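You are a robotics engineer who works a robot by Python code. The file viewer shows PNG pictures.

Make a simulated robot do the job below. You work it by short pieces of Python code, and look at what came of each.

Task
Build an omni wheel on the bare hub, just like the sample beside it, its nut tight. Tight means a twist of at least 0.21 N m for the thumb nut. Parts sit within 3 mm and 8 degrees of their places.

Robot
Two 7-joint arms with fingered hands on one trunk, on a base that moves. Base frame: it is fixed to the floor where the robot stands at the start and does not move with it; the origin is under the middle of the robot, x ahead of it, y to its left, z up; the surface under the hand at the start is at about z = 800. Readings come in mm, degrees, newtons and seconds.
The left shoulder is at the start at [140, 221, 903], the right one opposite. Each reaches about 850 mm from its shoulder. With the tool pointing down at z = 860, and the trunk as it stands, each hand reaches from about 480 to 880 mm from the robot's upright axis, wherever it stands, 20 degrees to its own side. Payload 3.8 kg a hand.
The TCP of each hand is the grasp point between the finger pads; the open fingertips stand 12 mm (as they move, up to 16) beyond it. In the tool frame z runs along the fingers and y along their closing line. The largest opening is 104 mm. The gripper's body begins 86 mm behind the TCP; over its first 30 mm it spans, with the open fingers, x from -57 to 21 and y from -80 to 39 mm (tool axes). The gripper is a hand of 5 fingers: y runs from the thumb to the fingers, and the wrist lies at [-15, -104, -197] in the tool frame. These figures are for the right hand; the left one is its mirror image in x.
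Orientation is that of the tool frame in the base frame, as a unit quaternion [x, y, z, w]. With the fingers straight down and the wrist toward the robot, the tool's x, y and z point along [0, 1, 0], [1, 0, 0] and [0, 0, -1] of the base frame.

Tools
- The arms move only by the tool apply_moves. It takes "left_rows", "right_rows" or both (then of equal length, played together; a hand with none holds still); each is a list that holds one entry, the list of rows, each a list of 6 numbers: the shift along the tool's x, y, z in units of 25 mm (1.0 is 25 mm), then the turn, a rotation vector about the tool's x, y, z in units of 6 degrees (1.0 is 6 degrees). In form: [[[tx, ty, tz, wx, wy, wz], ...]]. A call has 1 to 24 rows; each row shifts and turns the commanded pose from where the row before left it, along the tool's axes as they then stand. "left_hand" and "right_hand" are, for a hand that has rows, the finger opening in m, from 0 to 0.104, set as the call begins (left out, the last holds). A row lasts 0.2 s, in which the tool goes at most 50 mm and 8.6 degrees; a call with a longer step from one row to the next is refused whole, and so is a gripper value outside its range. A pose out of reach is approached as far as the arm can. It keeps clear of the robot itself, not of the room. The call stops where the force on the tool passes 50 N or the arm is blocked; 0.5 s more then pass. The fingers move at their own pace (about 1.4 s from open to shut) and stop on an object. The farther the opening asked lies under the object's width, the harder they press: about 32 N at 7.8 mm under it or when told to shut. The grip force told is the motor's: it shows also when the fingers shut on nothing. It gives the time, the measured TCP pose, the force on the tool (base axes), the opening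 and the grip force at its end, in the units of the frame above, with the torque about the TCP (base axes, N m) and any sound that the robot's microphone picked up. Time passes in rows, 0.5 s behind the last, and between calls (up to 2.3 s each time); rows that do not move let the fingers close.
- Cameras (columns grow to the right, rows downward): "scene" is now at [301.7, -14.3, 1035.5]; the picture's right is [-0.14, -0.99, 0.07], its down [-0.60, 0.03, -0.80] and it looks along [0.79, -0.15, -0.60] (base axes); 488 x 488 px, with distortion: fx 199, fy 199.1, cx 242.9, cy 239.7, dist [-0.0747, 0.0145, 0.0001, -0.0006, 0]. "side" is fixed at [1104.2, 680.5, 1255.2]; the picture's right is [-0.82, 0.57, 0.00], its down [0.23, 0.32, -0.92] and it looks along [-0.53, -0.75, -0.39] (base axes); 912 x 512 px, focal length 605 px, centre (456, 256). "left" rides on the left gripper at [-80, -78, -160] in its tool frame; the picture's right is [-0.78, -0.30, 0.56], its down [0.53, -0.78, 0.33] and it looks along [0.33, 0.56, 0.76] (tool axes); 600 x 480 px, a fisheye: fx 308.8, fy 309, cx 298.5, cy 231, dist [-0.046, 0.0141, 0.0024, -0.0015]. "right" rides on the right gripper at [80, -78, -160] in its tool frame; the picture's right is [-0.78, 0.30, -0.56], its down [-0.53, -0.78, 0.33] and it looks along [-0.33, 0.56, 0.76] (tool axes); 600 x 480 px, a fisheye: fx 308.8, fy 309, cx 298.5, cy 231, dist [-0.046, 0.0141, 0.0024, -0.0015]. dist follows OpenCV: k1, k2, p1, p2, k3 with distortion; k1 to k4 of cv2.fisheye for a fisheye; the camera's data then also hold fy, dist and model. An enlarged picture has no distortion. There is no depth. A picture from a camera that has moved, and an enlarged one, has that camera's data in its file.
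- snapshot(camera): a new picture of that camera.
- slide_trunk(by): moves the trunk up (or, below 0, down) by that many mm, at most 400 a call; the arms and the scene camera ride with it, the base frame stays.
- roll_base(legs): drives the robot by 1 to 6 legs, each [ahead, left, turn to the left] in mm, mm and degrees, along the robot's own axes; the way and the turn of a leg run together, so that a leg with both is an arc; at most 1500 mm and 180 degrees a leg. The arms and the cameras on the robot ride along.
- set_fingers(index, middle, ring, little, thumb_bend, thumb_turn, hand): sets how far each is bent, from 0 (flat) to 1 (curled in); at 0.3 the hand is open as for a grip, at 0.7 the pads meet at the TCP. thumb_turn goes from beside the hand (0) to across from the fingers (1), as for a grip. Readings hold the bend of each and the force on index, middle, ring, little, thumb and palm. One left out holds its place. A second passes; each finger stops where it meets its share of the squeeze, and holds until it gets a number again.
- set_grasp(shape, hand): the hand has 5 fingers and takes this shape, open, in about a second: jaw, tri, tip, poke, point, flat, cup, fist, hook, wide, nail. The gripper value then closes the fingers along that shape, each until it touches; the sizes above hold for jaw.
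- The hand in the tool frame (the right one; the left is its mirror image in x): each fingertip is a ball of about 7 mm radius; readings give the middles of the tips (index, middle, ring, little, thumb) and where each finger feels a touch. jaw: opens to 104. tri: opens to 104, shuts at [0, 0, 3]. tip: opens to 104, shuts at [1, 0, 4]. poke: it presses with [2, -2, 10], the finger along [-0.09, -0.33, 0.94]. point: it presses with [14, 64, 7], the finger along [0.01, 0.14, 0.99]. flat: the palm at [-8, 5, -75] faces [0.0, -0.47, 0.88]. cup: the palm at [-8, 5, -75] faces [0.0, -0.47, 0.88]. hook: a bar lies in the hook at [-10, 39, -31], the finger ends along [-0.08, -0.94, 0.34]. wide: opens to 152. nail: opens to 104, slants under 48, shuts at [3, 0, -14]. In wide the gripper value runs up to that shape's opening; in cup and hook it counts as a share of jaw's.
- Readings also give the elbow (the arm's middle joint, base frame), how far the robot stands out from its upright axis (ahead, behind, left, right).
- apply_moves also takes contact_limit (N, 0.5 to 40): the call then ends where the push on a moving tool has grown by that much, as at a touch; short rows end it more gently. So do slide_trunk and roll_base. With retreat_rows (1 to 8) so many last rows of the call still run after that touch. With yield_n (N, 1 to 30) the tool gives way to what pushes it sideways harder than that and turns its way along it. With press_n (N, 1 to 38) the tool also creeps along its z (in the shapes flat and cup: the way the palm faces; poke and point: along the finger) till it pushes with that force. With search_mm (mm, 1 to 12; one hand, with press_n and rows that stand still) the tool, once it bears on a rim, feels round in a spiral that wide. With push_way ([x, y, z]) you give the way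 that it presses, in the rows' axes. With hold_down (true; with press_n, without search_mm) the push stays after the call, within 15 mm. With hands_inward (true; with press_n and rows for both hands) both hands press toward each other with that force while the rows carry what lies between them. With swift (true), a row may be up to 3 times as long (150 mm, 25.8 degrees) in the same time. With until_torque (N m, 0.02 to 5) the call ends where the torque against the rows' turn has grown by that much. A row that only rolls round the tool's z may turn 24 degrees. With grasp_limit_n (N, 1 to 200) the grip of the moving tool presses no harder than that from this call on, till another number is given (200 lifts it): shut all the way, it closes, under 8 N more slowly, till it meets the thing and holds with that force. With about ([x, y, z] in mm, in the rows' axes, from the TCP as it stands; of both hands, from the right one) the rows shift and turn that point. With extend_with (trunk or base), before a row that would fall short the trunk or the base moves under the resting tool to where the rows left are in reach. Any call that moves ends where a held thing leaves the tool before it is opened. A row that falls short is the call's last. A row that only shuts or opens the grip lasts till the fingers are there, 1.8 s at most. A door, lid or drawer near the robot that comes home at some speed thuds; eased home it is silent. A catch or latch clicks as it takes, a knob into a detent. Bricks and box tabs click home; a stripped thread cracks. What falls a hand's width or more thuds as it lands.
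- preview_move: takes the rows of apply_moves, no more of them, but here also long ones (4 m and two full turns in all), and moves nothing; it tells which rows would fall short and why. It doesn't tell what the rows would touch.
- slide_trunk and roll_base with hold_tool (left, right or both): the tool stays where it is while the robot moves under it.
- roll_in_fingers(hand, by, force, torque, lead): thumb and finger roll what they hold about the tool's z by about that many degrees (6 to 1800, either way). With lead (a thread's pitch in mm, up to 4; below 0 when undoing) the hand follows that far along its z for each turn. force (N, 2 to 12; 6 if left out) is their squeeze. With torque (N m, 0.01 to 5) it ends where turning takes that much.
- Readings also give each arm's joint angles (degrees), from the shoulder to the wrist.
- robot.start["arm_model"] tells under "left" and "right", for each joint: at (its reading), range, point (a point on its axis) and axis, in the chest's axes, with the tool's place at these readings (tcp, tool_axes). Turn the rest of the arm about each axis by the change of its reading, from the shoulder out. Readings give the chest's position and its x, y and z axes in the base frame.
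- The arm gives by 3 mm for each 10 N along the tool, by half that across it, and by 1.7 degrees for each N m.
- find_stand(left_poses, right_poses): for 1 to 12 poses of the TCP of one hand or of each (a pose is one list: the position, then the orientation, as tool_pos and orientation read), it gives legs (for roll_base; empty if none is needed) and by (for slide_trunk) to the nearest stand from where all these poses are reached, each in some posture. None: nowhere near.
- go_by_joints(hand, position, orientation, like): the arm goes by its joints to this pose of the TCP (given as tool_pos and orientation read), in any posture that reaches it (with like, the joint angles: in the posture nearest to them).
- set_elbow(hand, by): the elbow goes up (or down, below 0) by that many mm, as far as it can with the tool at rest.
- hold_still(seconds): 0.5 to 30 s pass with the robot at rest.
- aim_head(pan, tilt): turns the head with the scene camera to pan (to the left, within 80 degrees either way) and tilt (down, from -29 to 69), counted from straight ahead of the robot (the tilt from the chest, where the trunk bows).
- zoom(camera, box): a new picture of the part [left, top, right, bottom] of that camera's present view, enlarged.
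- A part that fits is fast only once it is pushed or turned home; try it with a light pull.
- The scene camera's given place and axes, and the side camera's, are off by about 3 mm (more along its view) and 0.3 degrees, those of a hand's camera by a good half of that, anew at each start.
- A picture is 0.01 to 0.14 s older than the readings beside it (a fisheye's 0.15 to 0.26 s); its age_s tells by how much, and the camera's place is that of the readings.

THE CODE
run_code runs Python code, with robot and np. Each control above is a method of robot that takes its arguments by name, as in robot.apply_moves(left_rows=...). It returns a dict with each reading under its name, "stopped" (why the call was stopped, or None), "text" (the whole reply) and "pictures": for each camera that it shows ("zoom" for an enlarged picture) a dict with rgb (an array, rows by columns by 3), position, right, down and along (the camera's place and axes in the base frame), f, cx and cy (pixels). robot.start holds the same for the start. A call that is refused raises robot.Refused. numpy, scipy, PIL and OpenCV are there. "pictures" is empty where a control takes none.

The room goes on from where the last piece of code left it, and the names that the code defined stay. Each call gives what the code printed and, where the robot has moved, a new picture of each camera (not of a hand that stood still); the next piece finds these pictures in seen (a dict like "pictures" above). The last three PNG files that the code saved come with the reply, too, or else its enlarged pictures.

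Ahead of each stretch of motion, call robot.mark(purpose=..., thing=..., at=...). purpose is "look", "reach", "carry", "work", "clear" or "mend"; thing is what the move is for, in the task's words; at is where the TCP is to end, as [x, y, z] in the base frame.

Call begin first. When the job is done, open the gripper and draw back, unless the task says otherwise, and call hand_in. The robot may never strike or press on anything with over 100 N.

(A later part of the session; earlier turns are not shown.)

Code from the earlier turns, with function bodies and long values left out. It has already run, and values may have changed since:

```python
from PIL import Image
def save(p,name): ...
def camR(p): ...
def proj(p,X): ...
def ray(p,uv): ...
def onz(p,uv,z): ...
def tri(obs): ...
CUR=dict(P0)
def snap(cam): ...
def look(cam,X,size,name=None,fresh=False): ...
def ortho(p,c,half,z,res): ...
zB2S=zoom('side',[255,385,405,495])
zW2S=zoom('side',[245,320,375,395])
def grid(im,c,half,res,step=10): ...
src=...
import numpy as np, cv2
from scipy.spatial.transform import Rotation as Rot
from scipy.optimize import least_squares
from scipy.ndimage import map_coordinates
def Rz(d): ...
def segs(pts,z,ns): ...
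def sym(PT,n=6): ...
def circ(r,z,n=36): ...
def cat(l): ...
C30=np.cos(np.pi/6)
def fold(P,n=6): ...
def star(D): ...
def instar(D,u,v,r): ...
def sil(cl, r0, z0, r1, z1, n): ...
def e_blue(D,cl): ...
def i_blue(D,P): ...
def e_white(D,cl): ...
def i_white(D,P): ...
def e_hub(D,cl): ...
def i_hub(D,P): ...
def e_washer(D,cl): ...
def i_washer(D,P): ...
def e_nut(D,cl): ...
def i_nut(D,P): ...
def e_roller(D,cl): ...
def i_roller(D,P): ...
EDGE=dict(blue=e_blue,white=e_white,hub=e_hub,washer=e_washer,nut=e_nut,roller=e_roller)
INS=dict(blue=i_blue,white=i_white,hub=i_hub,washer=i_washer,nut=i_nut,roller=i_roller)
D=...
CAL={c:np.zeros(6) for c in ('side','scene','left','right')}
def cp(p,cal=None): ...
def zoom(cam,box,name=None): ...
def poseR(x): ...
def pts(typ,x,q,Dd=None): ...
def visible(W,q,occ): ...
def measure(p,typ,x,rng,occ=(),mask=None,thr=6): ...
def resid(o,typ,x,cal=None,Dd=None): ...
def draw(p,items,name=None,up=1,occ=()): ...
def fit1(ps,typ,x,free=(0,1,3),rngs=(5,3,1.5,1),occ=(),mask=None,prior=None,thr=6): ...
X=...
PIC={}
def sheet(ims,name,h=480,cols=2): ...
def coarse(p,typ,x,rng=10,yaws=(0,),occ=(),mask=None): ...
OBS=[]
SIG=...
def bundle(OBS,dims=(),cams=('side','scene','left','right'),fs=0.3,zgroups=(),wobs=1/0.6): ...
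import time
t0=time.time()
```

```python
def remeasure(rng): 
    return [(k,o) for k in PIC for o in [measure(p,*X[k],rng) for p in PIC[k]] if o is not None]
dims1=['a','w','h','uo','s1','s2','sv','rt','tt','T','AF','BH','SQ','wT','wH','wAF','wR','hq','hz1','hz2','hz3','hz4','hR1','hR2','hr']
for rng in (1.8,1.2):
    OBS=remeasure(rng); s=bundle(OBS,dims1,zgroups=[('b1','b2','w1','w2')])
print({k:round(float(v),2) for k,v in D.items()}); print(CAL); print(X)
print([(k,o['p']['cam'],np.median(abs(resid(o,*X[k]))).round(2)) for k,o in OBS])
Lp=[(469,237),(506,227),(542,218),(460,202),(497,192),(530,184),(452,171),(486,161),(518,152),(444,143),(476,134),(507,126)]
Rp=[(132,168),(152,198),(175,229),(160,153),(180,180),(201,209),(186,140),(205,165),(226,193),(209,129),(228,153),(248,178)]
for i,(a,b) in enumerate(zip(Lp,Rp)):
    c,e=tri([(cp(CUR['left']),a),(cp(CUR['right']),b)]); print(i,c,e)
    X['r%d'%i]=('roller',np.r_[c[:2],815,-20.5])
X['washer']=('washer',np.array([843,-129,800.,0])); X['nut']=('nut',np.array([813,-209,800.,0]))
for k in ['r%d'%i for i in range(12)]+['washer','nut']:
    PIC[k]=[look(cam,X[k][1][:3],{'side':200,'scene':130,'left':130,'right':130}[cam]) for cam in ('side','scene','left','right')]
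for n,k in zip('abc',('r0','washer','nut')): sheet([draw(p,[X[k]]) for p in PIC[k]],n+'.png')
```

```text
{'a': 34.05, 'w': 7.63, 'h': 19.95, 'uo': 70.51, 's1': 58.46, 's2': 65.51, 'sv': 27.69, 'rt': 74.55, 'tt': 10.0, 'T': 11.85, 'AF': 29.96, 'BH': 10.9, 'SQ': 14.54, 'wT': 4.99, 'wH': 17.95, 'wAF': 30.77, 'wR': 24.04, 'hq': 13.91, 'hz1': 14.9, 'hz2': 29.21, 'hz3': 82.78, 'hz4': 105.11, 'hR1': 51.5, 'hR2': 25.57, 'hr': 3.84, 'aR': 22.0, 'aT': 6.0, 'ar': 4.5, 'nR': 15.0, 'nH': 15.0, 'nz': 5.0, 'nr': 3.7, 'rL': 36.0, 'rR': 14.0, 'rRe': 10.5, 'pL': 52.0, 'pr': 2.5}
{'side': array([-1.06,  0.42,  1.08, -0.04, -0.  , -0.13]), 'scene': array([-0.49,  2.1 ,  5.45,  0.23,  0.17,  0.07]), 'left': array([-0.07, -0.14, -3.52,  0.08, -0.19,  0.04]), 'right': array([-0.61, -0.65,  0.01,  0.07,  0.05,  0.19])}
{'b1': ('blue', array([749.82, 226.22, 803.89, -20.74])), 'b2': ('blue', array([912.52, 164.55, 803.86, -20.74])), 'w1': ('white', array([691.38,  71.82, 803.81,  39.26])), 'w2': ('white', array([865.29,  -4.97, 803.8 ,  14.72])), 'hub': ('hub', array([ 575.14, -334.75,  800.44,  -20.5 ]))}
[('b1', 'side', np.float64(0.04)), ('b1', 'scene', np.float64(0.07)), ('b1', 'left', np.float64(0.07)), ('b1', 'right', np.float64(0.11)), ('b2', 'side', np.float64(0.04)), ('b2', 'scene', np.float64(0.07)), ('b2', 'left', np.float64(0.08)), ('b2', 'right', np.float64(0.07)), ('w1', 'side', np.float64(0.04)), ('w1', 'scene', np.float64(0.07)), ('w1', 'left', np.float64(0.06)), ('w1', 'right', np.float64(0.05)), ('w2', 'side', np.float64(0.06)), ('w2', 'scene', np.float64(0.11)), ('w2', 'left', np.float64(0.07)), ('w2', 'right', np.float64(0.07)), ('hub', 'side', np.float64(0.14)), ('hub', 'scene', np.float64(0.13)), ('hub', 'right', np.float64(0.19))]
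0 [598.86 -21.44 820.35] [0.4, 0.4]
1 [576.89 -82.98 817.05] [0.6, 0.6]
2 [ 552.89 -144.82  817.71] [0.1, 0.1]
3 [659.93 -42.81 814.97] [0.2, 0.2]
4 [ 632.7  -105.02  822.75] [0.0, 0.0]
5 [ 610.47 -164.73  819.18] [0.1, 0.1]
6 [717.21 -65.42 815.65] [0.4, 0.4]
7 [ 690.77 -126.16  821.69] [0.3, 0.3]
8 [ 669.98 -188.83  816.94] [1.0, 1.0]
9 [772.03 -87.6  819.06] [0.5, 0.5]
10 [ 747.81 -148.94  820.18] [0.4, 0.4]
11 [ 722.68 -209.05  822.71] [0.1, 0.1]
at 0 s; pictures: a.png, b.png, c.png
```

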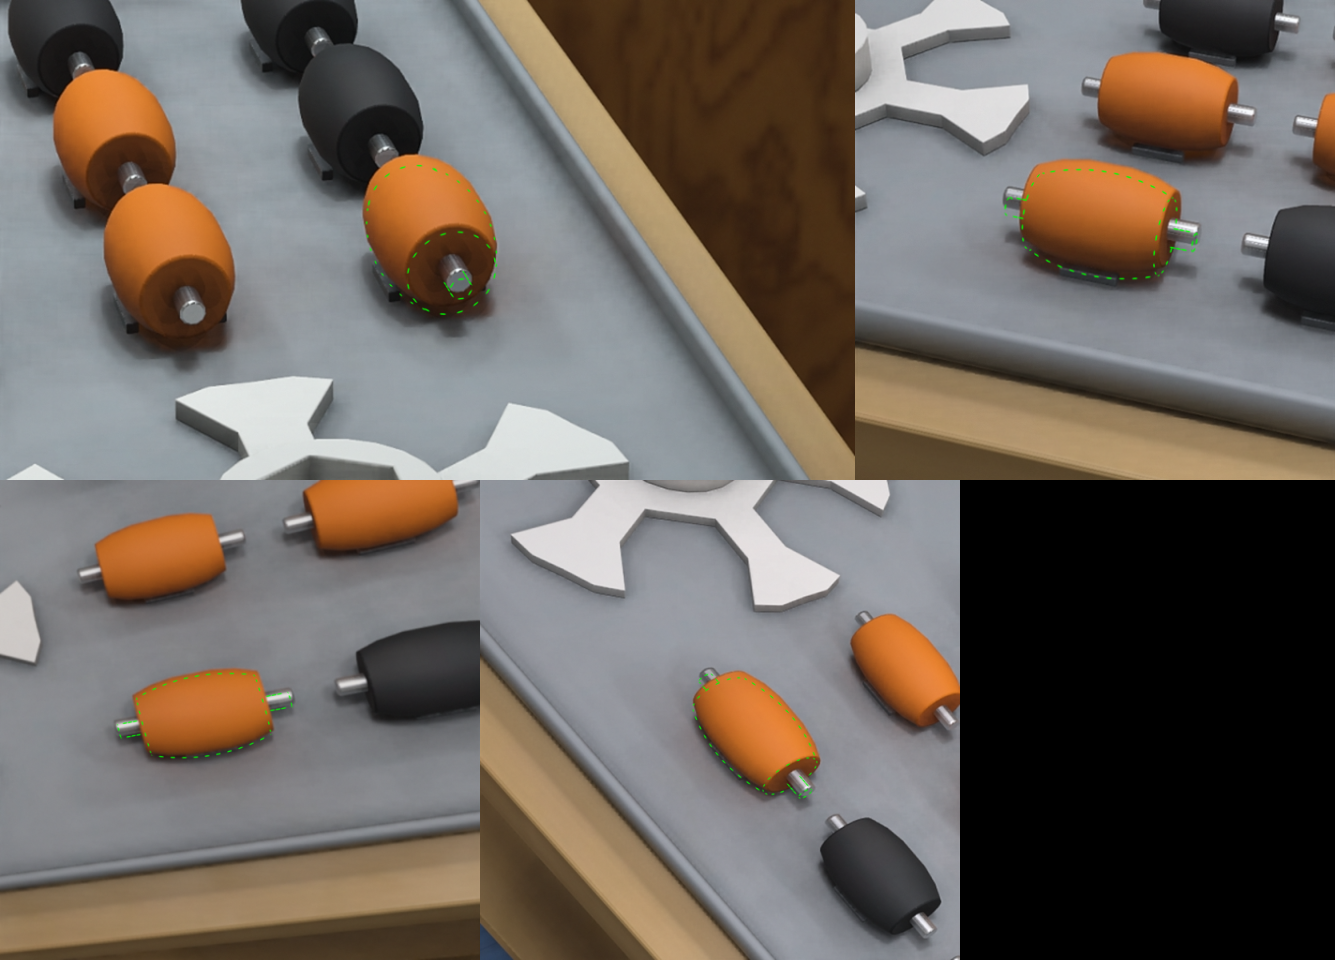

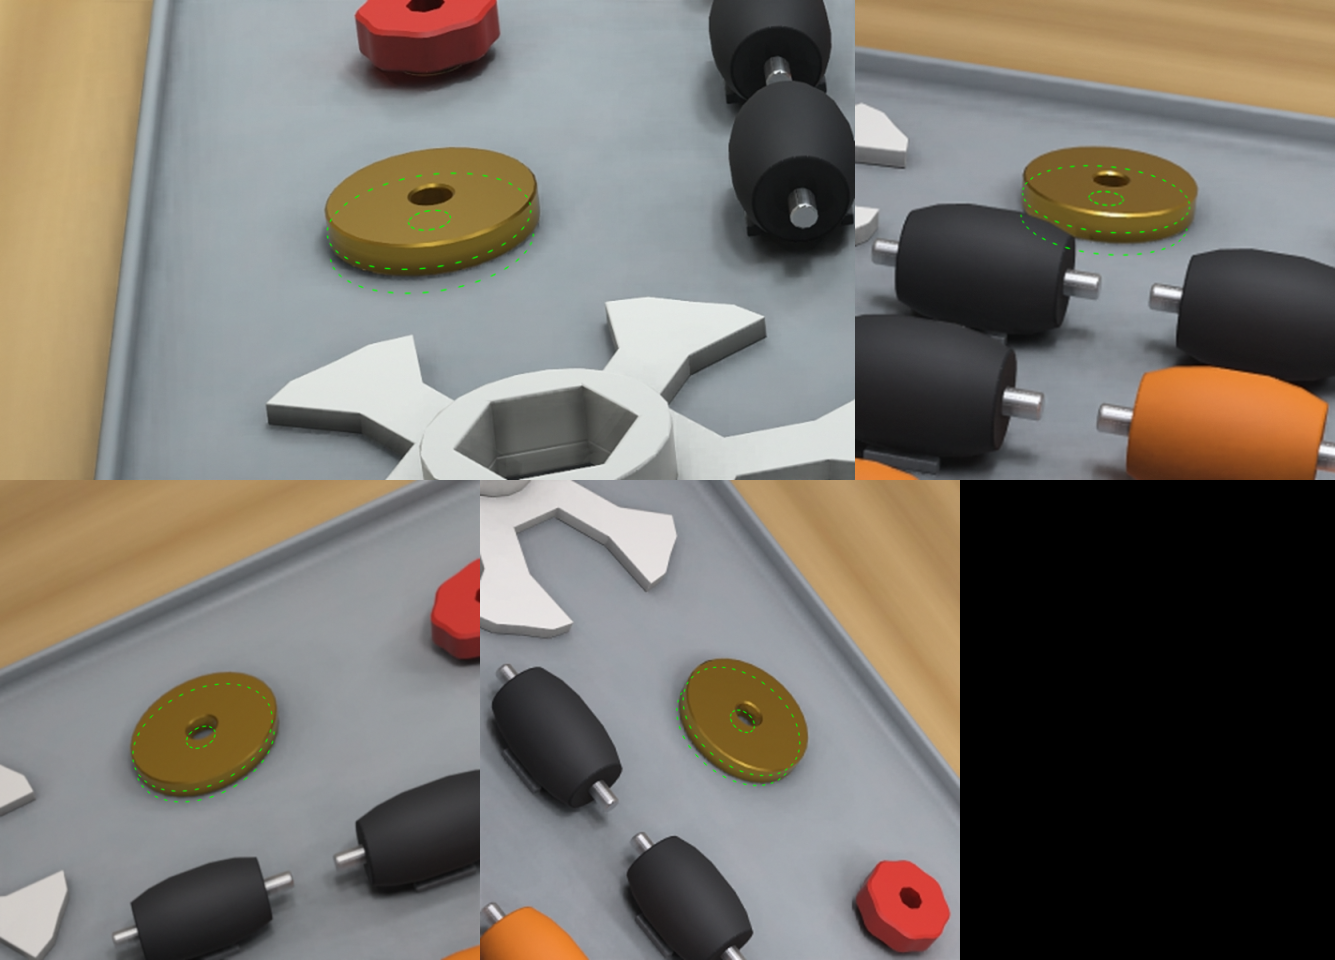

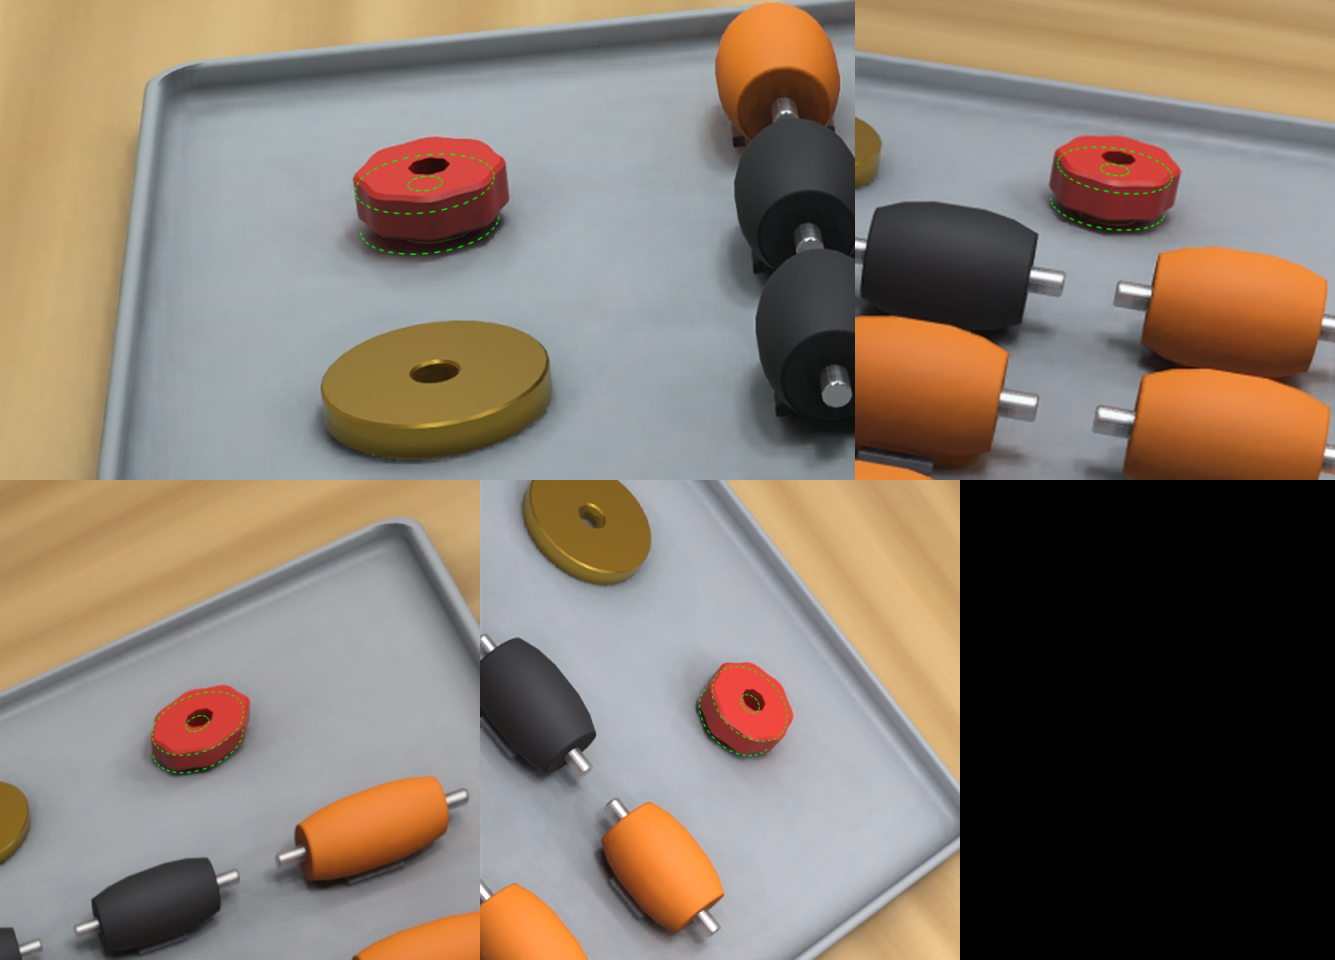

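```python
RK=['r%d'%i for i in range(12)]
for k in RK: X[k][1][2]=818; 
X['washer'][1][2]=803.85; X['nut'][1][2]=803.85; D['nR']=16; D['rR']=14.3
def occs(k): return [X[j] for j in RK if j!=k and np.linalg.norm(X[j][1][:2]-X[k][1][:2])<100]
for k in RK+['washer','nut']:
    x,i=fit1(PIC[k],*X[k],free=(0,1,2,3) if k in RK else (0,1),rngs=(3,2,1.2),occ=occs(k)); X[k]=(X[k][0],x)
def remeasure(rng,keys=None): 
    return [(k,o) for k in (keys or PIC) for o in [measure(p,*X[k],rng,occs(k)) for p in PIC[k]] if o is not None]
dims2=['aR','aT','ar','nR','nH','nz','nr','rL','rR','rRe','pL','pr']
for rng in (1.5,1.0):
    OBS=remeasure(rng,RK+['washer','nut']); s=bundle(OBS,dims2,cams=(),zgroups=[RK,('washer','nut')])
OBS=remeasure(1.0); s=bundle(OBS,[],zgroups=[RK,('b1','b2','w1','w2','washer','nut')],fs=0.2)
print({k:round(float(D[k]),2) for k in dims2}); print(CAL)
for k in X: print(k,X[k][1])
sheet([draw(p,[X[k]]) for k in ('r0','nut') for p in PIC[k][:2]],'a.png')
c=onz(cp(CUR['side']),(261,152),908); print('sample',c)
zS=zoom('side',[215,140,315,215],'b.png')
zN=look('side',X['nut'][1][:3]+[0,0,8],90,'c.png')
```

```text
{'aR': 22.67, 'aT': 7.4, 'ar': 4.61, 'nR': 16.06, 'nH': 14.2, 'nz': 4.85, 'nr': 3.72, 'rL': 37.79, 'rR': 14.23, 'rRe': 10.56, 'pL': 53.15, 'pr': 2.85}
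{'side': array([-0.3 ,  0.26,  0.79, -0.03,  0.05, -0.09]), 'scene': array([-0.62,  1.9 ,  5.68,  0.22,  0.2 ,  0.1 ]), 'left': array([ 0.12, -0.04, -3.36,  0.09, -0.14,  0.09]), 'right': array([-0.45, -0.83,  0.27,  0.02,  0.08,  0.23])}
b1 [749.77 226.58 804.05 -20.68]
b2 [912.55 165.12 804.01 -20.67]
w1 [691.5   72.16 803.97  39.32]
w2 [865.49  -4.42 803.94  14.77]
hub [ 575.75 -334.45  800.53  -20.5 ]
r0 [599.54 -21.36 817.7  -20.61]
r1 [576.26 -83.02 817.7  -20.57]
r2 [ 552.98 -144.74  817.71  -20.54]
r3 [657.55 -43.29 817.7  -20.64]
r4 [ 634.27 -104.99  817.7   -20.54]
r5 [ 610.93 -166.67  817.71  -20.59]
r6 [715.44 -65.08 817.7  -20.78]
r7 [ 692.22 -126.89  817.7   -20.57]
r8 [ 668.98 -188.55  817.7   -20.4 ]
r9 [773.47 -86.97 817.7  -20.69]
r10 [ 750.25 -148.75  817.7   -20.51]
r11 [ 723.32 -208.95  817.7   -21.83]
washer [ 842.13 -128.97  804.02    0.15]
nut [ 812.15 -208.37  804.     -0.16]
sample [ 657.77 -781.89  908.  ]
at 0 s; pictures: a.png, b.png, c.png
```

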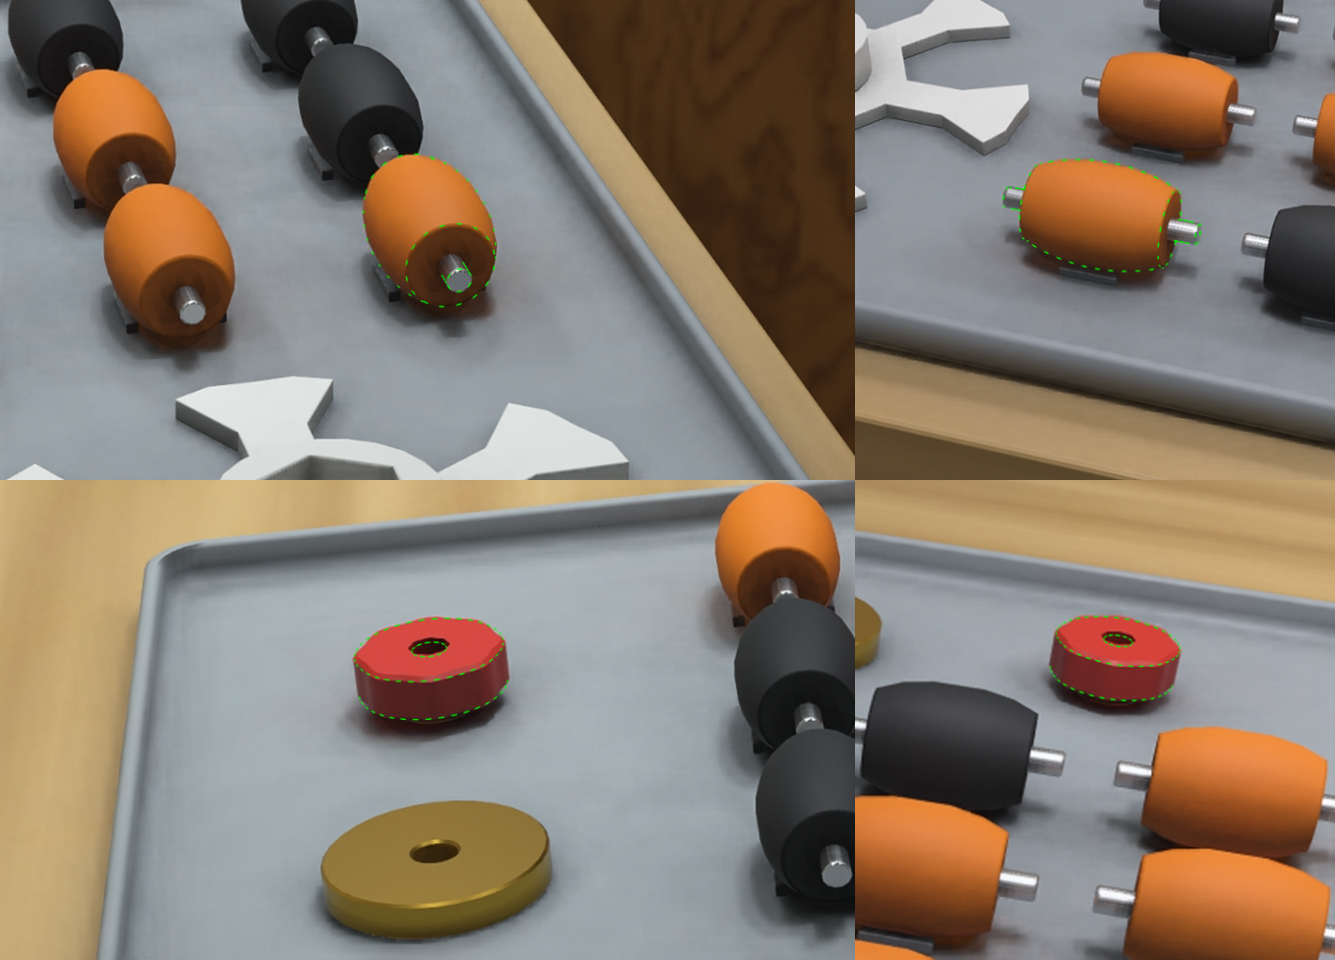

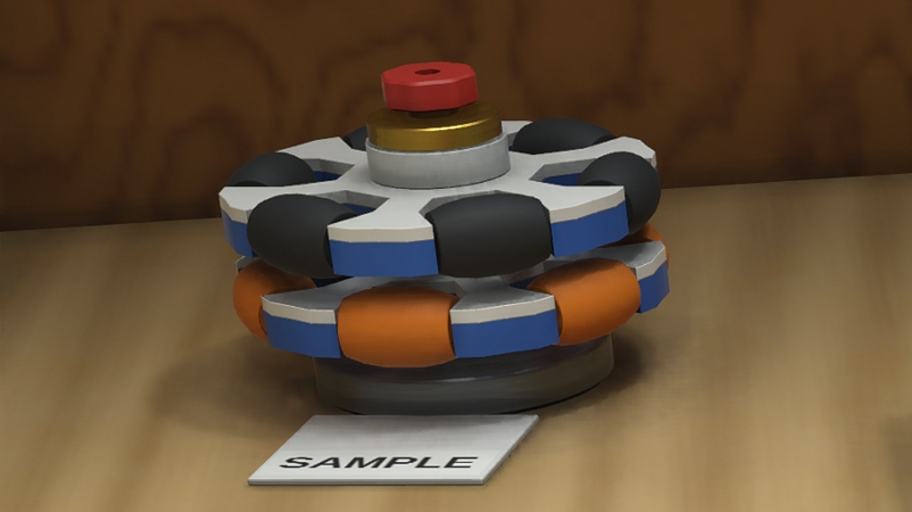

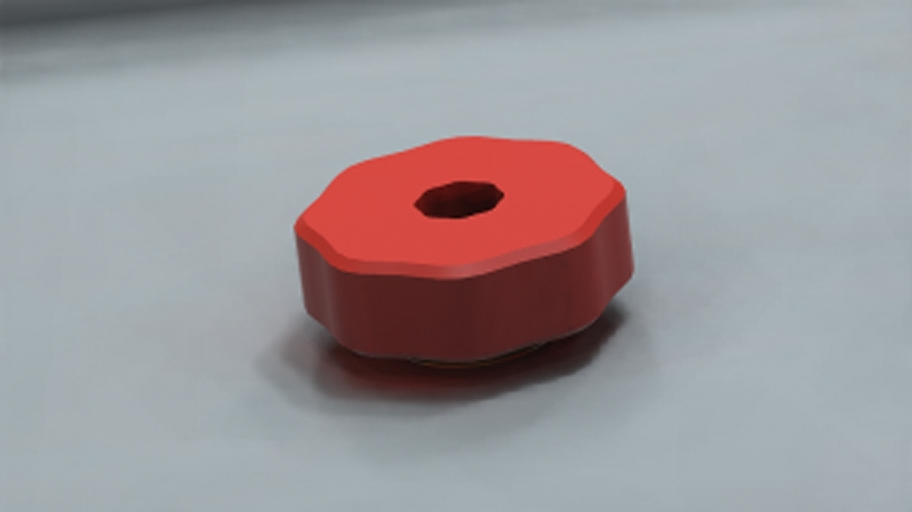

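```python
X['r11']=('roller',X['r10'][1]+X['r7'][1]-X['r6'][1]); X['r11']=('roller',fit1(PIC['r11'],*X['r11'],rngs=(1.2,1),occ=occs('r11'))[0]); print(X['r11'])
def stack(c,y1,y2,z0=829.8,rz=8.0):
    it=[]
    for z,y in ((z0,y1),(z0+30,y2)):
        it+=[('blue',np.r_[c,z,y]),('white',np.r_[c,z+12,y])]
        for k in range(6):
            a=y+60*k; it.append(('roller',np.r_[c+62*np.array([np.cos(np.radians(a)),np.sin(np.radians(a))]),z+rz,a]))
    it+=[('washer',np.r_[c,z0+60,0]),('nut',np.r_[c,z0+67.4,0])]
    return it
c=onz(cp(zS),(428,72),911.5)[:2]; print(c)
q=cp(zS)
for uv,z in (((488,240),868),((397,327),838)):
    d=ray(q,uv); o=q['position']; t=np.linspace(1400,1700,3000); M=o+d*t[:,None]; r=np.hypot(*(M[:,:2]-c).T); i=np.argmax(r<75); print(M[i],np.degrees(np.arctan2(*(M[i,:2]-c)[::-1])))
draw(zS,stack(c,69.5,99.5),'a.png')
zS2=look('scene',np.r_[c,870],300,'b.png')
```

```text
('roller', array([ 726.95, -210.43,  817.69,  -20.37]))
[ 657.49 -782.21]
[ 667.13 -707.85  868.41] 82.61558095529227
[ 698.73 -719.6   839.85] 56.6308810336266
at 0 s; pictures: a.png, b.png
```

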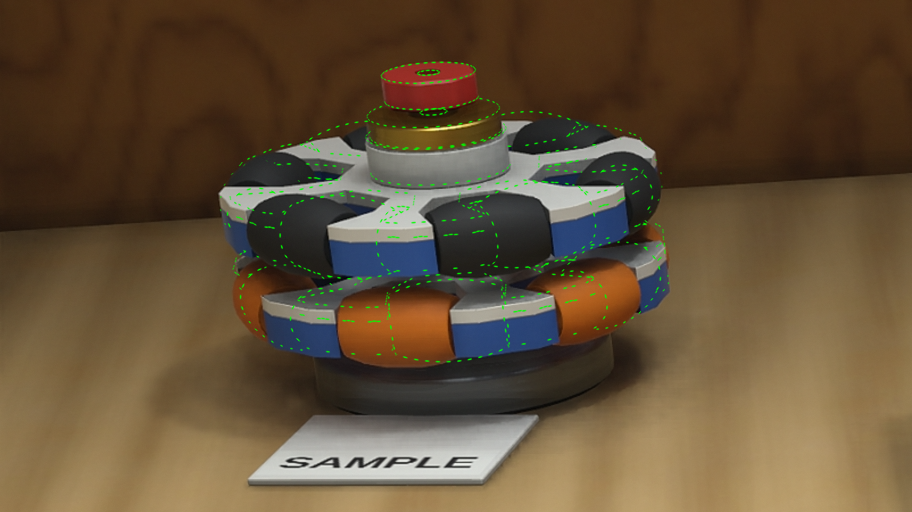

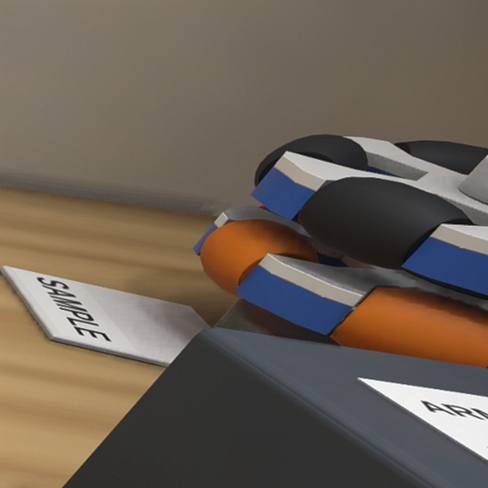

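```python
draw(zS,stack(c,54.5,84.5),'a.png')
AM=robot.start['arm_model']; st=robot.start
def chest(r): return np.array(r['chest position'],float),np.array(r['chest axes'],float).T
def fk(hand,q,ch,full=False):
    m=AM[hand]; R=np.eye(3); t=np.zeros(3); P=[];A=[]
    for i in range(7):
        p=np.array(m['point'][i]); a=np.array(m['axis'][i]); P.append(R@p+t); A.append(R@a)
        Ri=Rot.from_rotvec(a/np.linalg.norm(a)*np.radians(q[i]-m['at'][i])).as_matrix()
        t=R@(p-Ri@p)+t; R=R@Ri
    c,C=ch; pos=C@(R@np.array(m['tcp'])+t)+c; RR=C@R@np.array(m['tool_axes']).T
    if full: return pos,RR,np.array(P)@C.T+c,np.array(A)@C.T
    return pos,RR
for h in ('left','right'):
    o=fk(h,st[h+'_joint angles'],chest(st),True); print(o[0],st[h+'_tool_pos']); print(o[1]); print(o[2])
def Rtool(yaw): # tool straight down, thumb->fingers direction at this yaw
    return Rz(yaw)@np.array([[0,1,0],[1,0,0],[0,0,-1.]])
def quat(R): return Rot.from_matrix(R).as_quat().tolist()
def pose(p,yaw): return list(map(float,p))+quat(Rtool(yaw))
H=X['hub'][1][:2]
Lposes=[pose([*X['b1'][1][:2],825],-20),pose([*X['b2'][1][:2],825],-20),pose([*X['w2'][1][:2],820],-20),pose([*H,850],-50),pose([*H,950],-50)]
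Rposes=[pose([*X['r0'][1][:2],818],-20),pose([*X['r9'][1][:2],818],-20),pose([*X['washer'][1][:2],812],-20),pose([*H,840],-20),pose([*H,840],40),pose([*H,840],-80),pose([*H,950],-20)]
r=robot.find_stand(left_poses=Lposes,right_poses=Rposes); print(r['text'])
r=robot.find_stand(right_poses=Rposes+[pose([*X['b1'][1][:2],825],30),pose([*X['b2'][1][:2],825],30)]); print(r['text'])
```

```text
[ 527.32  118.78 1132.21] [529.4, 119.8, 1132.3]
[[-0.  1.  0.]
 [ 1.  0. -0.]
 [-0.  0. -1.]]
[[ 138.74  150.6   902.93]
 [ 138.74  219.6   902.93]
 [ 196.27  262.53  953.18]
 [ 333.07  338.8  1087.9 ]
 [ 374.33  286.17 1174.01]
 [ 422.88  133.79 1329.41]
 [ 456.    133.8  1285.47]]
[ 424.61 -225.89 1128.42] [426.1, -223.3, 1128.1]
[[-0.  1. -0.]
 [ 1.  0. -0.]
 [-0. -0. -1.]]
[[ 138.74 -153.6   902.93]
 [ 138.74 -222.6   902.93]
 [ 132.11 -286.21  962.8 ]
 [ 133.43 -418.93 1121.05]
 [ 192.8  -375.44 1201.47]
 [ 320.2  -240.88 1325.57]
 [ 353.35 -240.88 1281.71]]
legs: [[150.0, -75.0, 0.0], [0.0, 0.0, -15.0]]
by: 0.0
legs: [[75.0, 0.0, 0.0], [0.0, 0.0, 30.0]]
by: 0.0
at 0 s; pictures: scene, side, a.png
```

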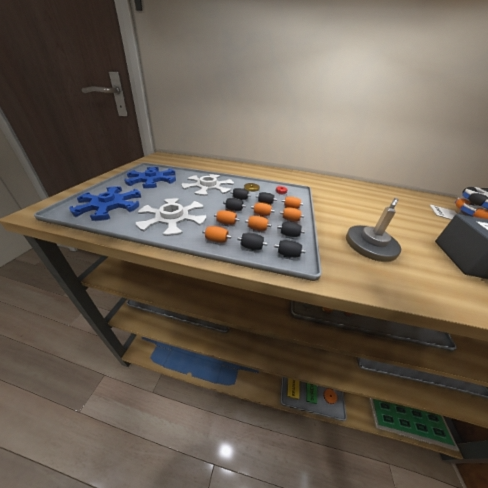

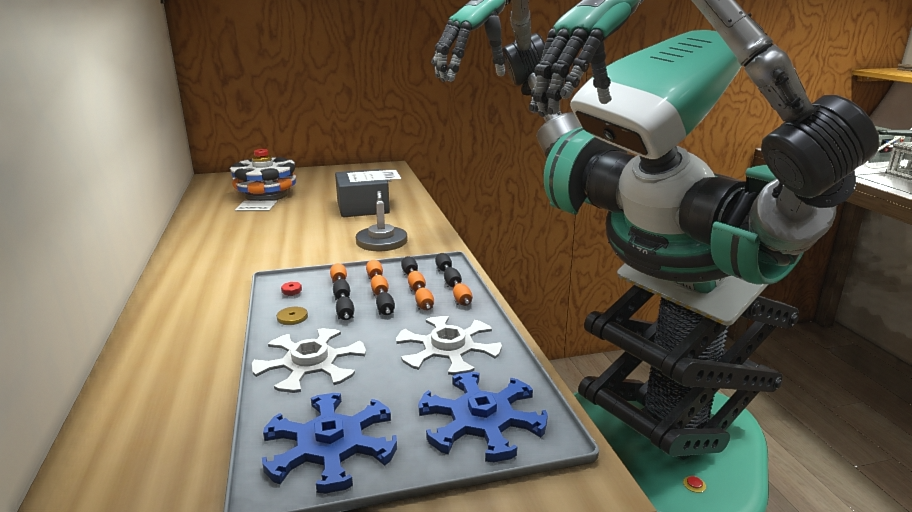

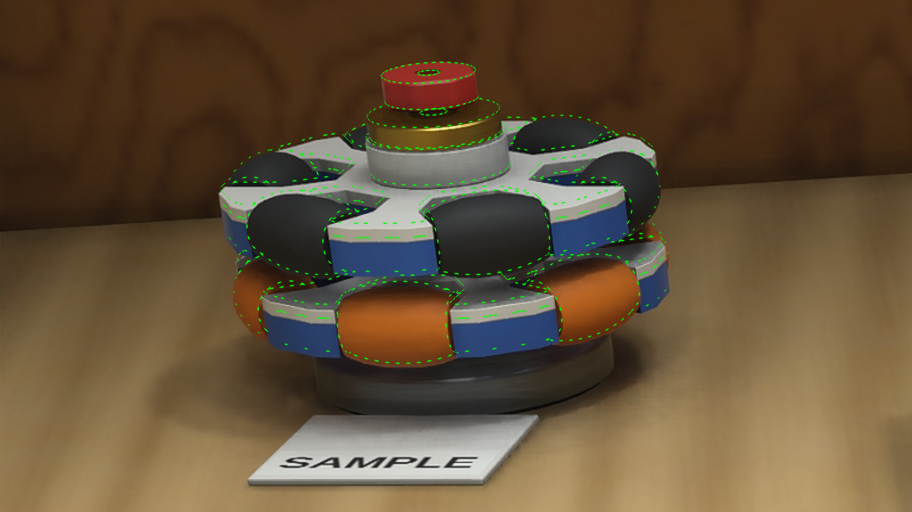

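```python
AMn={h:{k:np.array(v,float) for k,v in AM[h].items()} for h in AM}
def rod(a,t):
    K=np.array([[0,-a[2],a[1]],[a[2],0,-a[0]],[-a[1],a[0],0]]); return np.eye(3)+np.sin(t)*K+(1-np.cos(t))*K@K
def fk(hand,q,ch):
    m=AMn[hand]; R=np.eye(3); t=np.zeros(3); P=np.zeros((7,3));A=np.zeros((7,3))
    for i in range(7):
        p=m['point'][i]; a=m['axis'][i]; P[i]=R@p+t; A[i]=R@a
        Ri=rod(a,np.radians(q[i]-m['at'][i])); t=R@(p-Ri@p)+t; R=R@Ri
    c,C=ch; return C@(R@m['tcp']+t)+c,C@R@m['tool_axes'].T,P@C.T+c,A@C.T
def ik(hand,pos,R,ch,q0,it=40):
    m=AMn[hand]; lo,hi=m['range'].T; q=np.array(q0,float)
    for k in range(it):
        p,Rr,P,A=fk(hand,q,ch); e=np.r_[(pos-p)/300,cv2.Rodrigues(R@Rr.T)[0].ravel()]
        J=np.vstack([np.cross(A,p-P).T/300,A.T]); Ji=J.T@np.linalg.inv(J@J.T+1e-3*np.eye(6))
        g=(np.exp(-(q-lo)/15)-np.exp(-(hi-q)/15))*(1.0 if k<it-8 else 0)
        dq=Ji@e+(np.eye(7)-np.linalg.pinv(J)@J)@g; dq*=min(1,0.4/(abs(dq).max()+1e-9))
        q=np.clip(q+np.degrees(dq),lo,hi)
    p,Rr,P,A=fk(hand,q,ch); err=np.linalg.norm(pos-p)+np.linalg.norm(Rr-R)*200
    return q,(np.minimum(q-lo,hi-q).min() if err<3 else -err)
c0,C0=chest(st)
def chest_at(x,y,h,dz=0): return Rz(h)@(np.array([103.6,0,921.2+dz]))+[x,y,0],Rz(h)@C0
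def lean(R,a,deg): # lean the hand's body towards horizontal direction a
    ax=np.array([-np.sin(np.radians(a)),np.cos(np.radians(a)),0]); return rod(ax,np.radians(deg))@R
def pocket(a,z): return np.r_[H+62*np.array([np.cos(np.radians(a)),np.sin(np.radians(a))]),z]
def wrap(a,c=0,per=360): return (a-c+per/2)%per-per/2+c
def tasks(yc,tl=20):
    T=[('b1',X['b1'][1][:3]+[0,0,22],Rtool(39.3)),('b2',X['b2'][1][:3]+[0,0,22],Rtool(39.3)),('b2u',X['b2'][1][:3]+[0,0,100],Rtool(39.3)),('b1-',X['b1'][1][:3]+[0,0,22],Rtool(-20.7)),('w2',X['w2'][1][:3]+[0,0,15],Rtool(15))]
    T+=[(k,X[k][1][:3],Rtool(-20.5)) for k in ('r0','r2','r9')]+[('washer',X['washer'][1][:3],Rtool(0))]
    T+=[('hub%d_%d'%(z,y),np.r_[H,z],Rtool(y)) for z in (850,950) for y in (-50,-20,39)]
    for k in range(12):
        a=-20.5+30*k; y=wrap(a,yc,180); T.append(('p%d/%d'%(wrap(a),y),pocket(a,880+30*(k%2)),lean(Rtool(y),a,tl)))
    return T
qn=[30,60,20,70,90,-60,0]
for stand in [(75,0,30,0),(75,0,15,0),(120,40,0,0),(150,100,-20,0),(150,130,-20,0),(150,100,-20,100),(100,20,15,100)]:
    ch=chest_at(*stand); out=[]
    for n,p,R in tasks(-20):
        q,mg=ik('right',p,R,ch,st['right_joint angles']); out.append('%s:%d'%(n,mg))
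    print(stand,' '.join(out))
```

```text
(75, 0, 30, 0) b1:8 b2:0 b2u:-79 b1-:-113 w2:29 r0:0 r2:-137 r9:29 washer:43 hub850_-50:5 hub850_-20:8 hub850_39:17 hub950_-50:-243 hub950_-20:4 hub950_39:5 p-20/-20:0 p9/9:-18 p39/39:1 p69/69:-35 p99/-80:0 p129/-50:-215 p159/-20:-109 p-170/9:12 p-140/39:20 p-110/69:2 p-80/-80:-46 p-50/-50:-32
(75, 0, 15, 0) b1:-219 b2:-245 b2u:-269 b1-:-393 w2:5 r0:12 r2:-65 r9:17 washer:21 hub850_-50:-14 hub850_-20:7 hub850_39:21 hub950_-50:17 hub950_-20:-11 hub950_39:9 p-20/-20:1 p9/9:25 p39/39:9 p69/69:20 p99/-80:5 p129/-50:-66 p159/-20:-156 p-170/9:5 p-140/39:24 p-110/69:9 p-80/-80:17 p-50/-50:20
(120, 40, 0, 0) b1:-366 b2:-460 b2u:-485 b1-:-519 w2:-132 r0:1 r2:-49 r9:3 washer:7 hub850_-50:8 hub850_-20:8 hub850_39:24 hub950_-50:21 hub950_-20:21 hub950_39:17 p-20/-20:28 p9/9:27 p39/39:29 p69/69:22 p99/-80:5 p129/-50:-56 p159/-20:-153 p-170/9:5 p-140/39:25 p-110/69:12 p-80/-80:20 p-50/-50:22
(150, 100, -20, 0) b1:-522 b2:-631 b2u:-642 b1-:-650 w2:-378 r0:-116 r2:4 r9:-194 washer:-207 hub850_-50:19 hub850_-20:19 hub850_39:37 hub950_-50:20 hub950_-20:30 hub950_39:33 p-20/-20:17 p9/9:14 p39/39:15 p69/69:14 p99/-80:0 p129/-50:3 p159/-20:-50 p-170/9:13 p-140/39:35 p-110/69:12 p-80/-80:18 p-50/-50:16
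(150, 130, -20, 0) b1:-478 b2:-598 b2u:-611 b1-:-606 w2:-344 r0:-57 r2:3 r9:-149 washer:-174 hub850_-50:22 hub850_-20:22 hub850_39:37 hub950_-50:22 hub950_-20:32 hub950_39:32 p-20/-20:18 p9/9:14 p39/39:16 p69/69:15 p99/-80:3 p129/-50:3 p159/-20:-12 p-170/9:18 p-140/39:35 p-110/69:12 p-80/-80:19 p-50/-50:17
(150, 100, -20, 100) b1:-537 b2:-634 b2u:-631 b1-:-691 w2:-375 r0:-137 r2:-6 r9:-192 washer:-201 hub850_-50:13 hub850_-20:13 hub850_39:31 hub950_-50:19 hub950_-20:19 hub950_39:37 p-20/-20:21 p9/9:19 p39/39:19 p69/69:19 p99/-80:0 p129/-50:-67 p159/-20:-160 p-170/9:6 p-140/39:31 p-110/69:11 p-80/-80:24 p-50/-50:22
(100, 20, 15, 100) b1:-144 b2:-238 b2u:-251 b1-:-337 w2:11 r0:1 r2:-224 r9:22 washer:26 hub850_-50:-30 hub850_-20:-16 hub850_39:17 hub950_-50:0 hub950_-20:5 hub950_39:19 p-20/-20:13 p9/9:13 p39/39:17 p69/69:12 p99/-80:-26 p129/-50:-280 p159/-20:-415 p-170/9:-13 p-140/39:22 p-110/69:13 p-80/-80:1 p-50/-50:4
at 0 s; pictures: none, as the robot has not moved
```

```python
seeds={'right':[[110,30,40,80,100,-70,20],[80,50,20,80,60,-70,0],[130,20,70,60,120,-60,30],[110,30,40,80,-80,70,-150]],'left':[[110,30,-40,80,80,-70,40],[80,50,-20,80,60,-70,0]]}
for stand in [(75,0,30,0),(100,20,15,0),(150,100,-20,0),(150,130,-10,0),(120,150,-5,0)]:
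    ch=chest_at(*stand); out=[]
    for n,p,R in tasks(-20):
        res=[ik('right',p,R,ch,s0) for s0 in seeds['right']]; q,mg=max(res,key=lambda a:a[1]); out.append('%s:%d'%(n,mg))
        if stand[2]==-10 and n in('r9','p-20/-20','p159/-20','b2'): print(n,[ (a[0].round(),round(a[1])) for a in res])
    print(stand,' '.join(out))
```

```text
(75, 0, 30, 0) b1:36 b2:39 b2u:33 b1-:18 w2:33 r0:0 r2:-137 r9:29 washer:40 hub850_-50:5 hub850_-20:8 hub850_39:17 hub950_-50:-35 hub950_-20:4 hub950_39:5 p-20/-20:0 p9/9:-18 p39/39:1 p69/69:15 p99/-80:0 p129/-50:-99 p159/-20:-109 p-170/9:12 p-140/39:20 p-110/69:2 p-80/-80:-46 p-50/-50:-32
(100, 20, 15, 0) b1:39 b2:28 b2u:-15 b1-:20 w2:35 r0:6 r2:-106 r9:19 washer:35 hub850_-50:0 hub850_-20:5 hub850_39:19 hub950_-50:-190 hub950_-20:-5 hub950_39:7 p-20/-20:0 p9/9:0 p39/39:5 p69/69:19 p99/-80:0 p129/-50:-172 p159/-20:-155 p-170/9:7 p-140/39:22 p-110/69:6 p-80/-80:-100 p-50/-50:-107
(150, 100, -20, 0) b1:1 b2:-156 b2u:-243 b1-:-211 w2:19 r0:21 r2:4 r9:32 washer:38 hub850_-50:19 hub850_-20:19 hub850_39:32 hub950_-50:6 hub950_-20:17 hub950_39:22 p-20/-20:18 p9/9:17 p39/39:20 p69/69:14 p99/-80:0 p129/-50:3 p159/-20:-50 p-170/9:13 p-140/39:35 p-110/69:13 p-80/-80:18 p-50/-50:10
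b2 [(array([129., -23., -69.,   3.,  87., -66., -21.]), -65), (array([129., -23., -69.,   2.,  87., -66., -21.]), -73), (array([128., -23., -70.,   6.,  87., -66., -19.]), -40), (array([ 129.,  -23.,  -75.,    2.,  -86.,   65., -172.]), -191)]
r9 [(array([131.,  38., -88., 101.,  67., -87.,  73.]), 28), (array([131.,  38., -88., 101.,  67., -87.,  73.]), 28), (array([170., -23., 147., 108., 164., -61.,   2.]), -741), (array([ 134.,   38.,  -91.,  101., -111.,   86., -107.]), 29)]
p-20/-20 [(array([ 137.,   72.,  -81.,   92.,   88., -103.,   30.]), 12), (array([ 137.,   72.,  -81.,   92.,   88., -103.,   30.]), 12), (array([170.,   6., 147.,  92., 164., -65., -20.]), -422), (array([ 137.,   72.,  -81.,   92.,  -92.,  103., -150.]), 12)]
p159/-20 [(array([-16.,  61.,  88., 144.,  75., -84.,  36.]), -47), (array([-16.,  61.,  88., 144.,  75., -84.,  36.]), -47), (array([170., -22., 145., 113., 164., -54., -38.]), -571), (array([ -21.,   61.,   91.,  144., -104.,   82., -143.]), -47)]
(150, 130, -10, 0) b1:24 b2:-39 b2u:-47 b1-:7 w2:41 r0:9 r2:-40 r9:29 washer:38 hub850_-50:15 hub850_-20:17 hub850_39:27 hub950_-50:26 hub950_-20:29 hub950_39:15 p-20/-20:12 p9/9:11 p39/39:14 p69/69:7 p99/-80:10 p129/-50:-25 p159/-20:-46 p-170/9:17 p-140/39:26 p-110/69:6 p-80/-80:23 p-50/-50:24
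(120, 150, -5, 0) b1:33 b2:-22 b2u:-39 b1-:17 w2:40 r0:8 r2:-18 r9:29 washer:38 hub850_-50:11 hub850_-20:23 hub850_39:24 hub950_-50:26 hub950_-20:33 hub950_39:12 p-20/-20:11 p9/9:10 p39/39:12 p69/69:4 p99/-80:12 p129/-50:0 p159/-20:0 p-170/9:23 p-140/39:24 p-110/69:1 p-80/-80:23 p-50/-50:24
at 0 s; pictures: none, as the robot has not moved
```

```python
qR=[131,45,-85,95,80,-87,50]; qL=[131,45,-85,95,90,-87,50]
def mg(h,p,R,ch): return ik(h,np.array(p,float),R,ch,qR if h=='right' else qL,it=25)[1]
def evalstand(s,plan,tl=20):
    ch=chest_at(*s); o={}
    hr='left' if plan=='L' else 'right'; hp='right' if plan=='R' else 'left'
    for k in ('r2','r9'): o[k]=mg(hr,X[k][1][:3],Rtool(-20.5),ch)
    o['b2']=max(mg(hp,X['b2'][1][:3]+[0,0,70],Rtool(y),ch) for y in (39.3,-20.7))
    o['hub']=min(mg(hp,np.r_[H,945],Rtool(y),ch) for y in (-50,-20))
    if min(o.values())<0: return o
    for k in range(12):
        a=-20.5+30*k; ys=[y for y in (a-360,a-180,a) if -125<y<75]
        o['p%d'%wrap(a)]=max(mg(hr,pocket(a,845+30*(k%2)),lean(Rtool(y),a,tl),ch) for y in ys)
    return o
t0=time.time(); res=[]
n_=Rz(-20.5)[:2,0]; l_=Rz(-20.5)[:2,1]
for plan,hs,ls in (('R',(-5,10,25),(100,200,300)),('B',(-35,-20,-5),(-50,25,100)),('L',(-60,-45,-30),(-100,0,100))):
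  for h in hs:
    for l in ls:
        for n in (0,50,100):
            xy=n*n_+l*l_; o=evalstand((xy[0],xy[1],h),plan); res.append((min(o.values()),plan,n,l,h,o))
res.sort(key=lambda a:-a[0]); print(time.time()-t0)
for pl in 'RBL':
    for r in [r for r in res if r[1]==pl][:4]: print(round(r[0]),r[1:5],{k:round(v) for k,v in r[5].items()})
```

```text
7.015386581420898
-4 ('R', 0, 200, 10) {'r2': 2, 'r9': 28, 'b2': 19, 'hub': 25, 'p-20': 14, 'p9': 8, 'p39': 11, 'p69': -4, 'p99': 13, 'p129': 4, 'p159': 3, 'p-170': 11, 'p-140': 27, 'p-110': 19, 'p-80': 21, 'p-50': 5}
-17 ('R', 0, 300, -5) {'r2': 11, 'r9': 34, 'b2': 9, 'hub': 11, 'p-20': 19, 'p9': 14, 'p39': 13, 'p69': 4, 'p99': 1, 'p129': 14, 'p159': 20, 'p-170': 31, 'p-140': 21, 'p-110': -17, 'p-80': 10, 'p-50': 13}
-29 ('R', 0, 100, 25) {'r2': -29, 'r9': 23, 'b2': -3, 'hub': 16}
-32 ('R', 0, 300, 25) {'r2': -32, 'r9': 34, 'b2': 35, 'hub': 16}
3 ('B', 100, 100, -35) {'r2': 24, 'r9': 3, 'b2': 32, 'hub': 16, 'p-20': 26, 'p9': 26, 'p39': 27, 'p69': 21, 'p99': 7, 'p129': 13, 'p159': 3, 'p-170': 16, 'p-140': 38, 'p-110': 21, 'p-80': 17, 'p-50': 20}
3 ('B', 50, 25, -20) {'r2': 24, 'r9': 8, 'b2': 38, 'hub': 18, 'p-20': 24, 'p9': 24, 'p39': 27, 'p69': 21, 'p99': 5, 'p129': 8, 'p159': 3, 'p-170': 11, 'p-140': 32, 'p-110': 26, 'p-80': 14, 'p-50': 17}
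-20 ('B', 50, 100, -20) {'r2': 18, 'r9': 26, 'b2': 37, 'hub': -20}
-27 ('B', 100, 25, -5) {'r2': 7, 'r9': 27, 'b2': 40, 'hub': -27}
2 ('L', 50, -100, -30) {'r2': 3, 'r9': 38, 'b2': 31, 'hub': 17, 'p-20': 23, 'p9': 16, 'p39': 13, 'p69': 40, 'p99': 20, 'p129': 7, 'p159': 9, 'p-170': 7, 'p-140': 2, 'p-110': 24, 'p-80': 28, 'p-50': 24}
0 ('L', 0, 0, -45) {'r2': 6, 'r9': 36, 'b2': 31, 'hub': 15, 'p-20': 22, 'p9': 14, 'p39': 10, 'p69': 42, 'p99': 22, 'p129': 11, 'p159': 14, 'p-170': 6, 'p-140': 0, 'p-110': 22, 'p-80': 27, 'p-50': 23}
-14 ('L', 0, 0, -60) {'r2': -14, 'r9': 36, 'b2': 24, 'hub': 6}
-16 ('L', 0, 100, -60) {'r2': 3, 'r9': 34, 'b2': 35, 'hub': 10, 'p-20': 19, 'p9': 11, 'p39': 7, 'p69': 41, 'p99': 18, 'p129': 11, 'p159': 9, 'p-170': 3, 'p-140': -16, 'p-110': 22, 'p-80': 26, 'p-50': 21}
at 0 s; pictures: none, as the robot has not moved
```

```python
q=cp(CUR['side'])
for n,uv,z in (('table far corner front',(406,162),800),('far corner back',(195,175),800),('front edge',(650,510),800),('box top',(337,174),870),('box top',(385,171),870),('box bottom',(341,216),800),('box bottom',(388,212),800)):
    P=onz(q,uv,z); print(n,P,'n,l',P[:2]@n_,P[:2]@l_)
res=[]
for h in (-28,-24,-20.5,-16):
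    for l in (25,45,65):
        for n in (30,50,70):
            xy=n*n_+l*l_; o=evalstand((xy[0],xy[1],h),'B',tl=18); res.append((min(o.values()),n,l,h,o))
res.sort(key=lambda a:-a[0])
for r in res[:8]: print(round(r[0]),r[1:4],{k:round(v) for k,v in r[4].items()})
xy=50*n_+40*l_; ch=chest_at(*xy,-20.5)
for a in (99.5,129.5,159.5,189.5):
    for hd in ('left','right'):
        y=a-180; qq,m=ik(hd,pocket(a,845),lean(Rtool(y),a,18),ch,qR); print(a,hd,qq.round(),round(m))
print(ik('right',X['r9'][1][:3],Rtool(-20.5),ch,qR),ik('left',np.r_[H,945],Rtool(-20.5),ch,qL),ik('left',np.r_[H,945],Rtool(-50.5),ch,qL))
```

```text
table far corner front [ 206.94 -859.12  800.  ] n,l 494.7006247178095 -732.2431534346204
far corner back [  758.68 -1075.76   800.  ] n,l 1087.3710448035615 -741.9402599236288
front edge [699.49 427.33 800.  ] n,l 505.5388328350751 645.2335032003535
box top [ 535.7  -619.54  870.  ] n,l 718.7416181342437 -392.704039558476
box top [ 430.27 -577.29  870.  ] n,l 605.1874199896006 -390.0466638304933
box bottom [ 575.21 -526.04  800.  ] n,l 723.0025654907035 -291.28630450482024
box bottom [ 475.15 -488.82  800.  ] n,l 616.2455123529093 -291.46621005946344
6 (30, 45, -20.5) {'r2': 25, 'r9': 7, 'b2': 39, 'hub': 12, 'p-20': 26, 'p9': 26, 'p39': 27, 'p69': 21, 'p99': 6, 'p129': 10, 'p159': 8, 'p-170': 18, 'p-140': 39, 'p-110': 23, 'p-80': 14, 'p-50': 18}
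6 (30, 65, -20.5) {'r2': 25, 'r9': 13, 'b2': 39, 'hub': 7, 'p-20': 26, 'p9': 25, 'p39': 27, 'p69': 21, 'p99': 6, 'p129': 10, 'p159': 7, 'p-170': 18, 'p-140': 40, 'p-110': 21, 'p-80': 14, 'p-50': 18}
6 (50, 65, -24) {'r2': 26, 'r9': 9, 'b2': 37, 'hub': 16, 'p-20': 26, 'p9': 26, 'p39': 28, 'p69': 21, 'p99': 6, 'p129': 11, 'p159': 6, 'p-170': 17, 'p-140': 38, 'p-110': 22, 'p-80': 15, 'p-50': 19}
5 (30, 25, -16) {'r2': 24, 'r9': 13, 'b2': 29, 'hub': 9, 'p-20': 24, 'p9': 25, 'p39': 27, 'p69': 21, 'p99': 5, 'p129': 8, 'p159': 5, 'p-170': 14, 'p-140': 34, 'p-110': 25, 'p-80': 12, 'p-50': 17}
5 (50, 25, -20.5) {'r2': 25, 'r9': 6, 'b2': 38, 'hub': 19, 'p-20': 25, 'p9': 26, 'p39': 28, 'p69': 22, 'p99': 5, 'p129': 9, 'p159': 5, 'p-170': 13, 'p-140': 33, 'p-110': 26, 'p-80': 14, 'p-50': 18}
4 (50, 45, -20.5) {'r2': 24, 'r9': 12, 'b2': 38, 'hub': 15, 'p-20': 25, 'p9': 25, 'p39': 28, 'p69': 22, 'p99': 5, 'p129': 9, 'p159': 4, 'p-170': 14, 'p-140': 34, 'p-110': 24, 'p-80': 13, 'p-50': 18}
4 (70, 65, -28) {'r2': 26, 'r9': 4, 'b2': 35, 'hub': 19, 'p-20': 26, 'p9': 26, 'p39': 28, 'p69': 22, 'p99': 7, 'p129': 11, 'p159': 6, 'p-170': 16, 'p-140': 37, 'p-110': 23, 'p-80': 15, 'p-50': 19}
4 (30, 65, -24) {'r2': 27, 'r9': 4, 'b2': 38, 'hub': 14, 'p-20': 26, 'p9': 26, 'p39': 27, 'p69': 21, 'p99': 7, 'p129': 12, 'p159': 10, 'p-170': 21, 'p-140': 43, 'p-110': 21, 'p-80': 16, 'p-50': 20}
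99.5 left [113.  30. -69. 106.  76. -56.  19.] 38
99.5 right [ 160.   13. -116.  102.   89. -110.  132.] 5
129.5 left [124.  21. -79. 114.  51. -75.  67.] 30
129.5 right [ 151.   38. -102.  127.   66. -105.  112.] 10
159.5 left [142.  -0. -92. 100.  59. -93. 100.] 22
159.5 right [123.  65. -74. 140.  55. -87.  73.] 4
189.5 left [ 148.  -23.  -99.   67.   75. -106.  112.] -16
189.5 right [103.  82. -56. 133.  80. -55.  26.] 11
(array([129.42, -12.34, -86.53,  46.32,  65.93, -79.53,  60.14]), np.float64(10.660953603499687)) (array([146.51,  -7.02, -83.62,  61.59,  79.43, -92.6 ,  67.92]), np.float64(15.975660153737032)) (array([139.81,   0.74, -76.37,  67.95,  82.12, -82.25,  40.07]), np.float64(23.74145208398536))
at 0 s; pictures: none, as the robot has not moved
```

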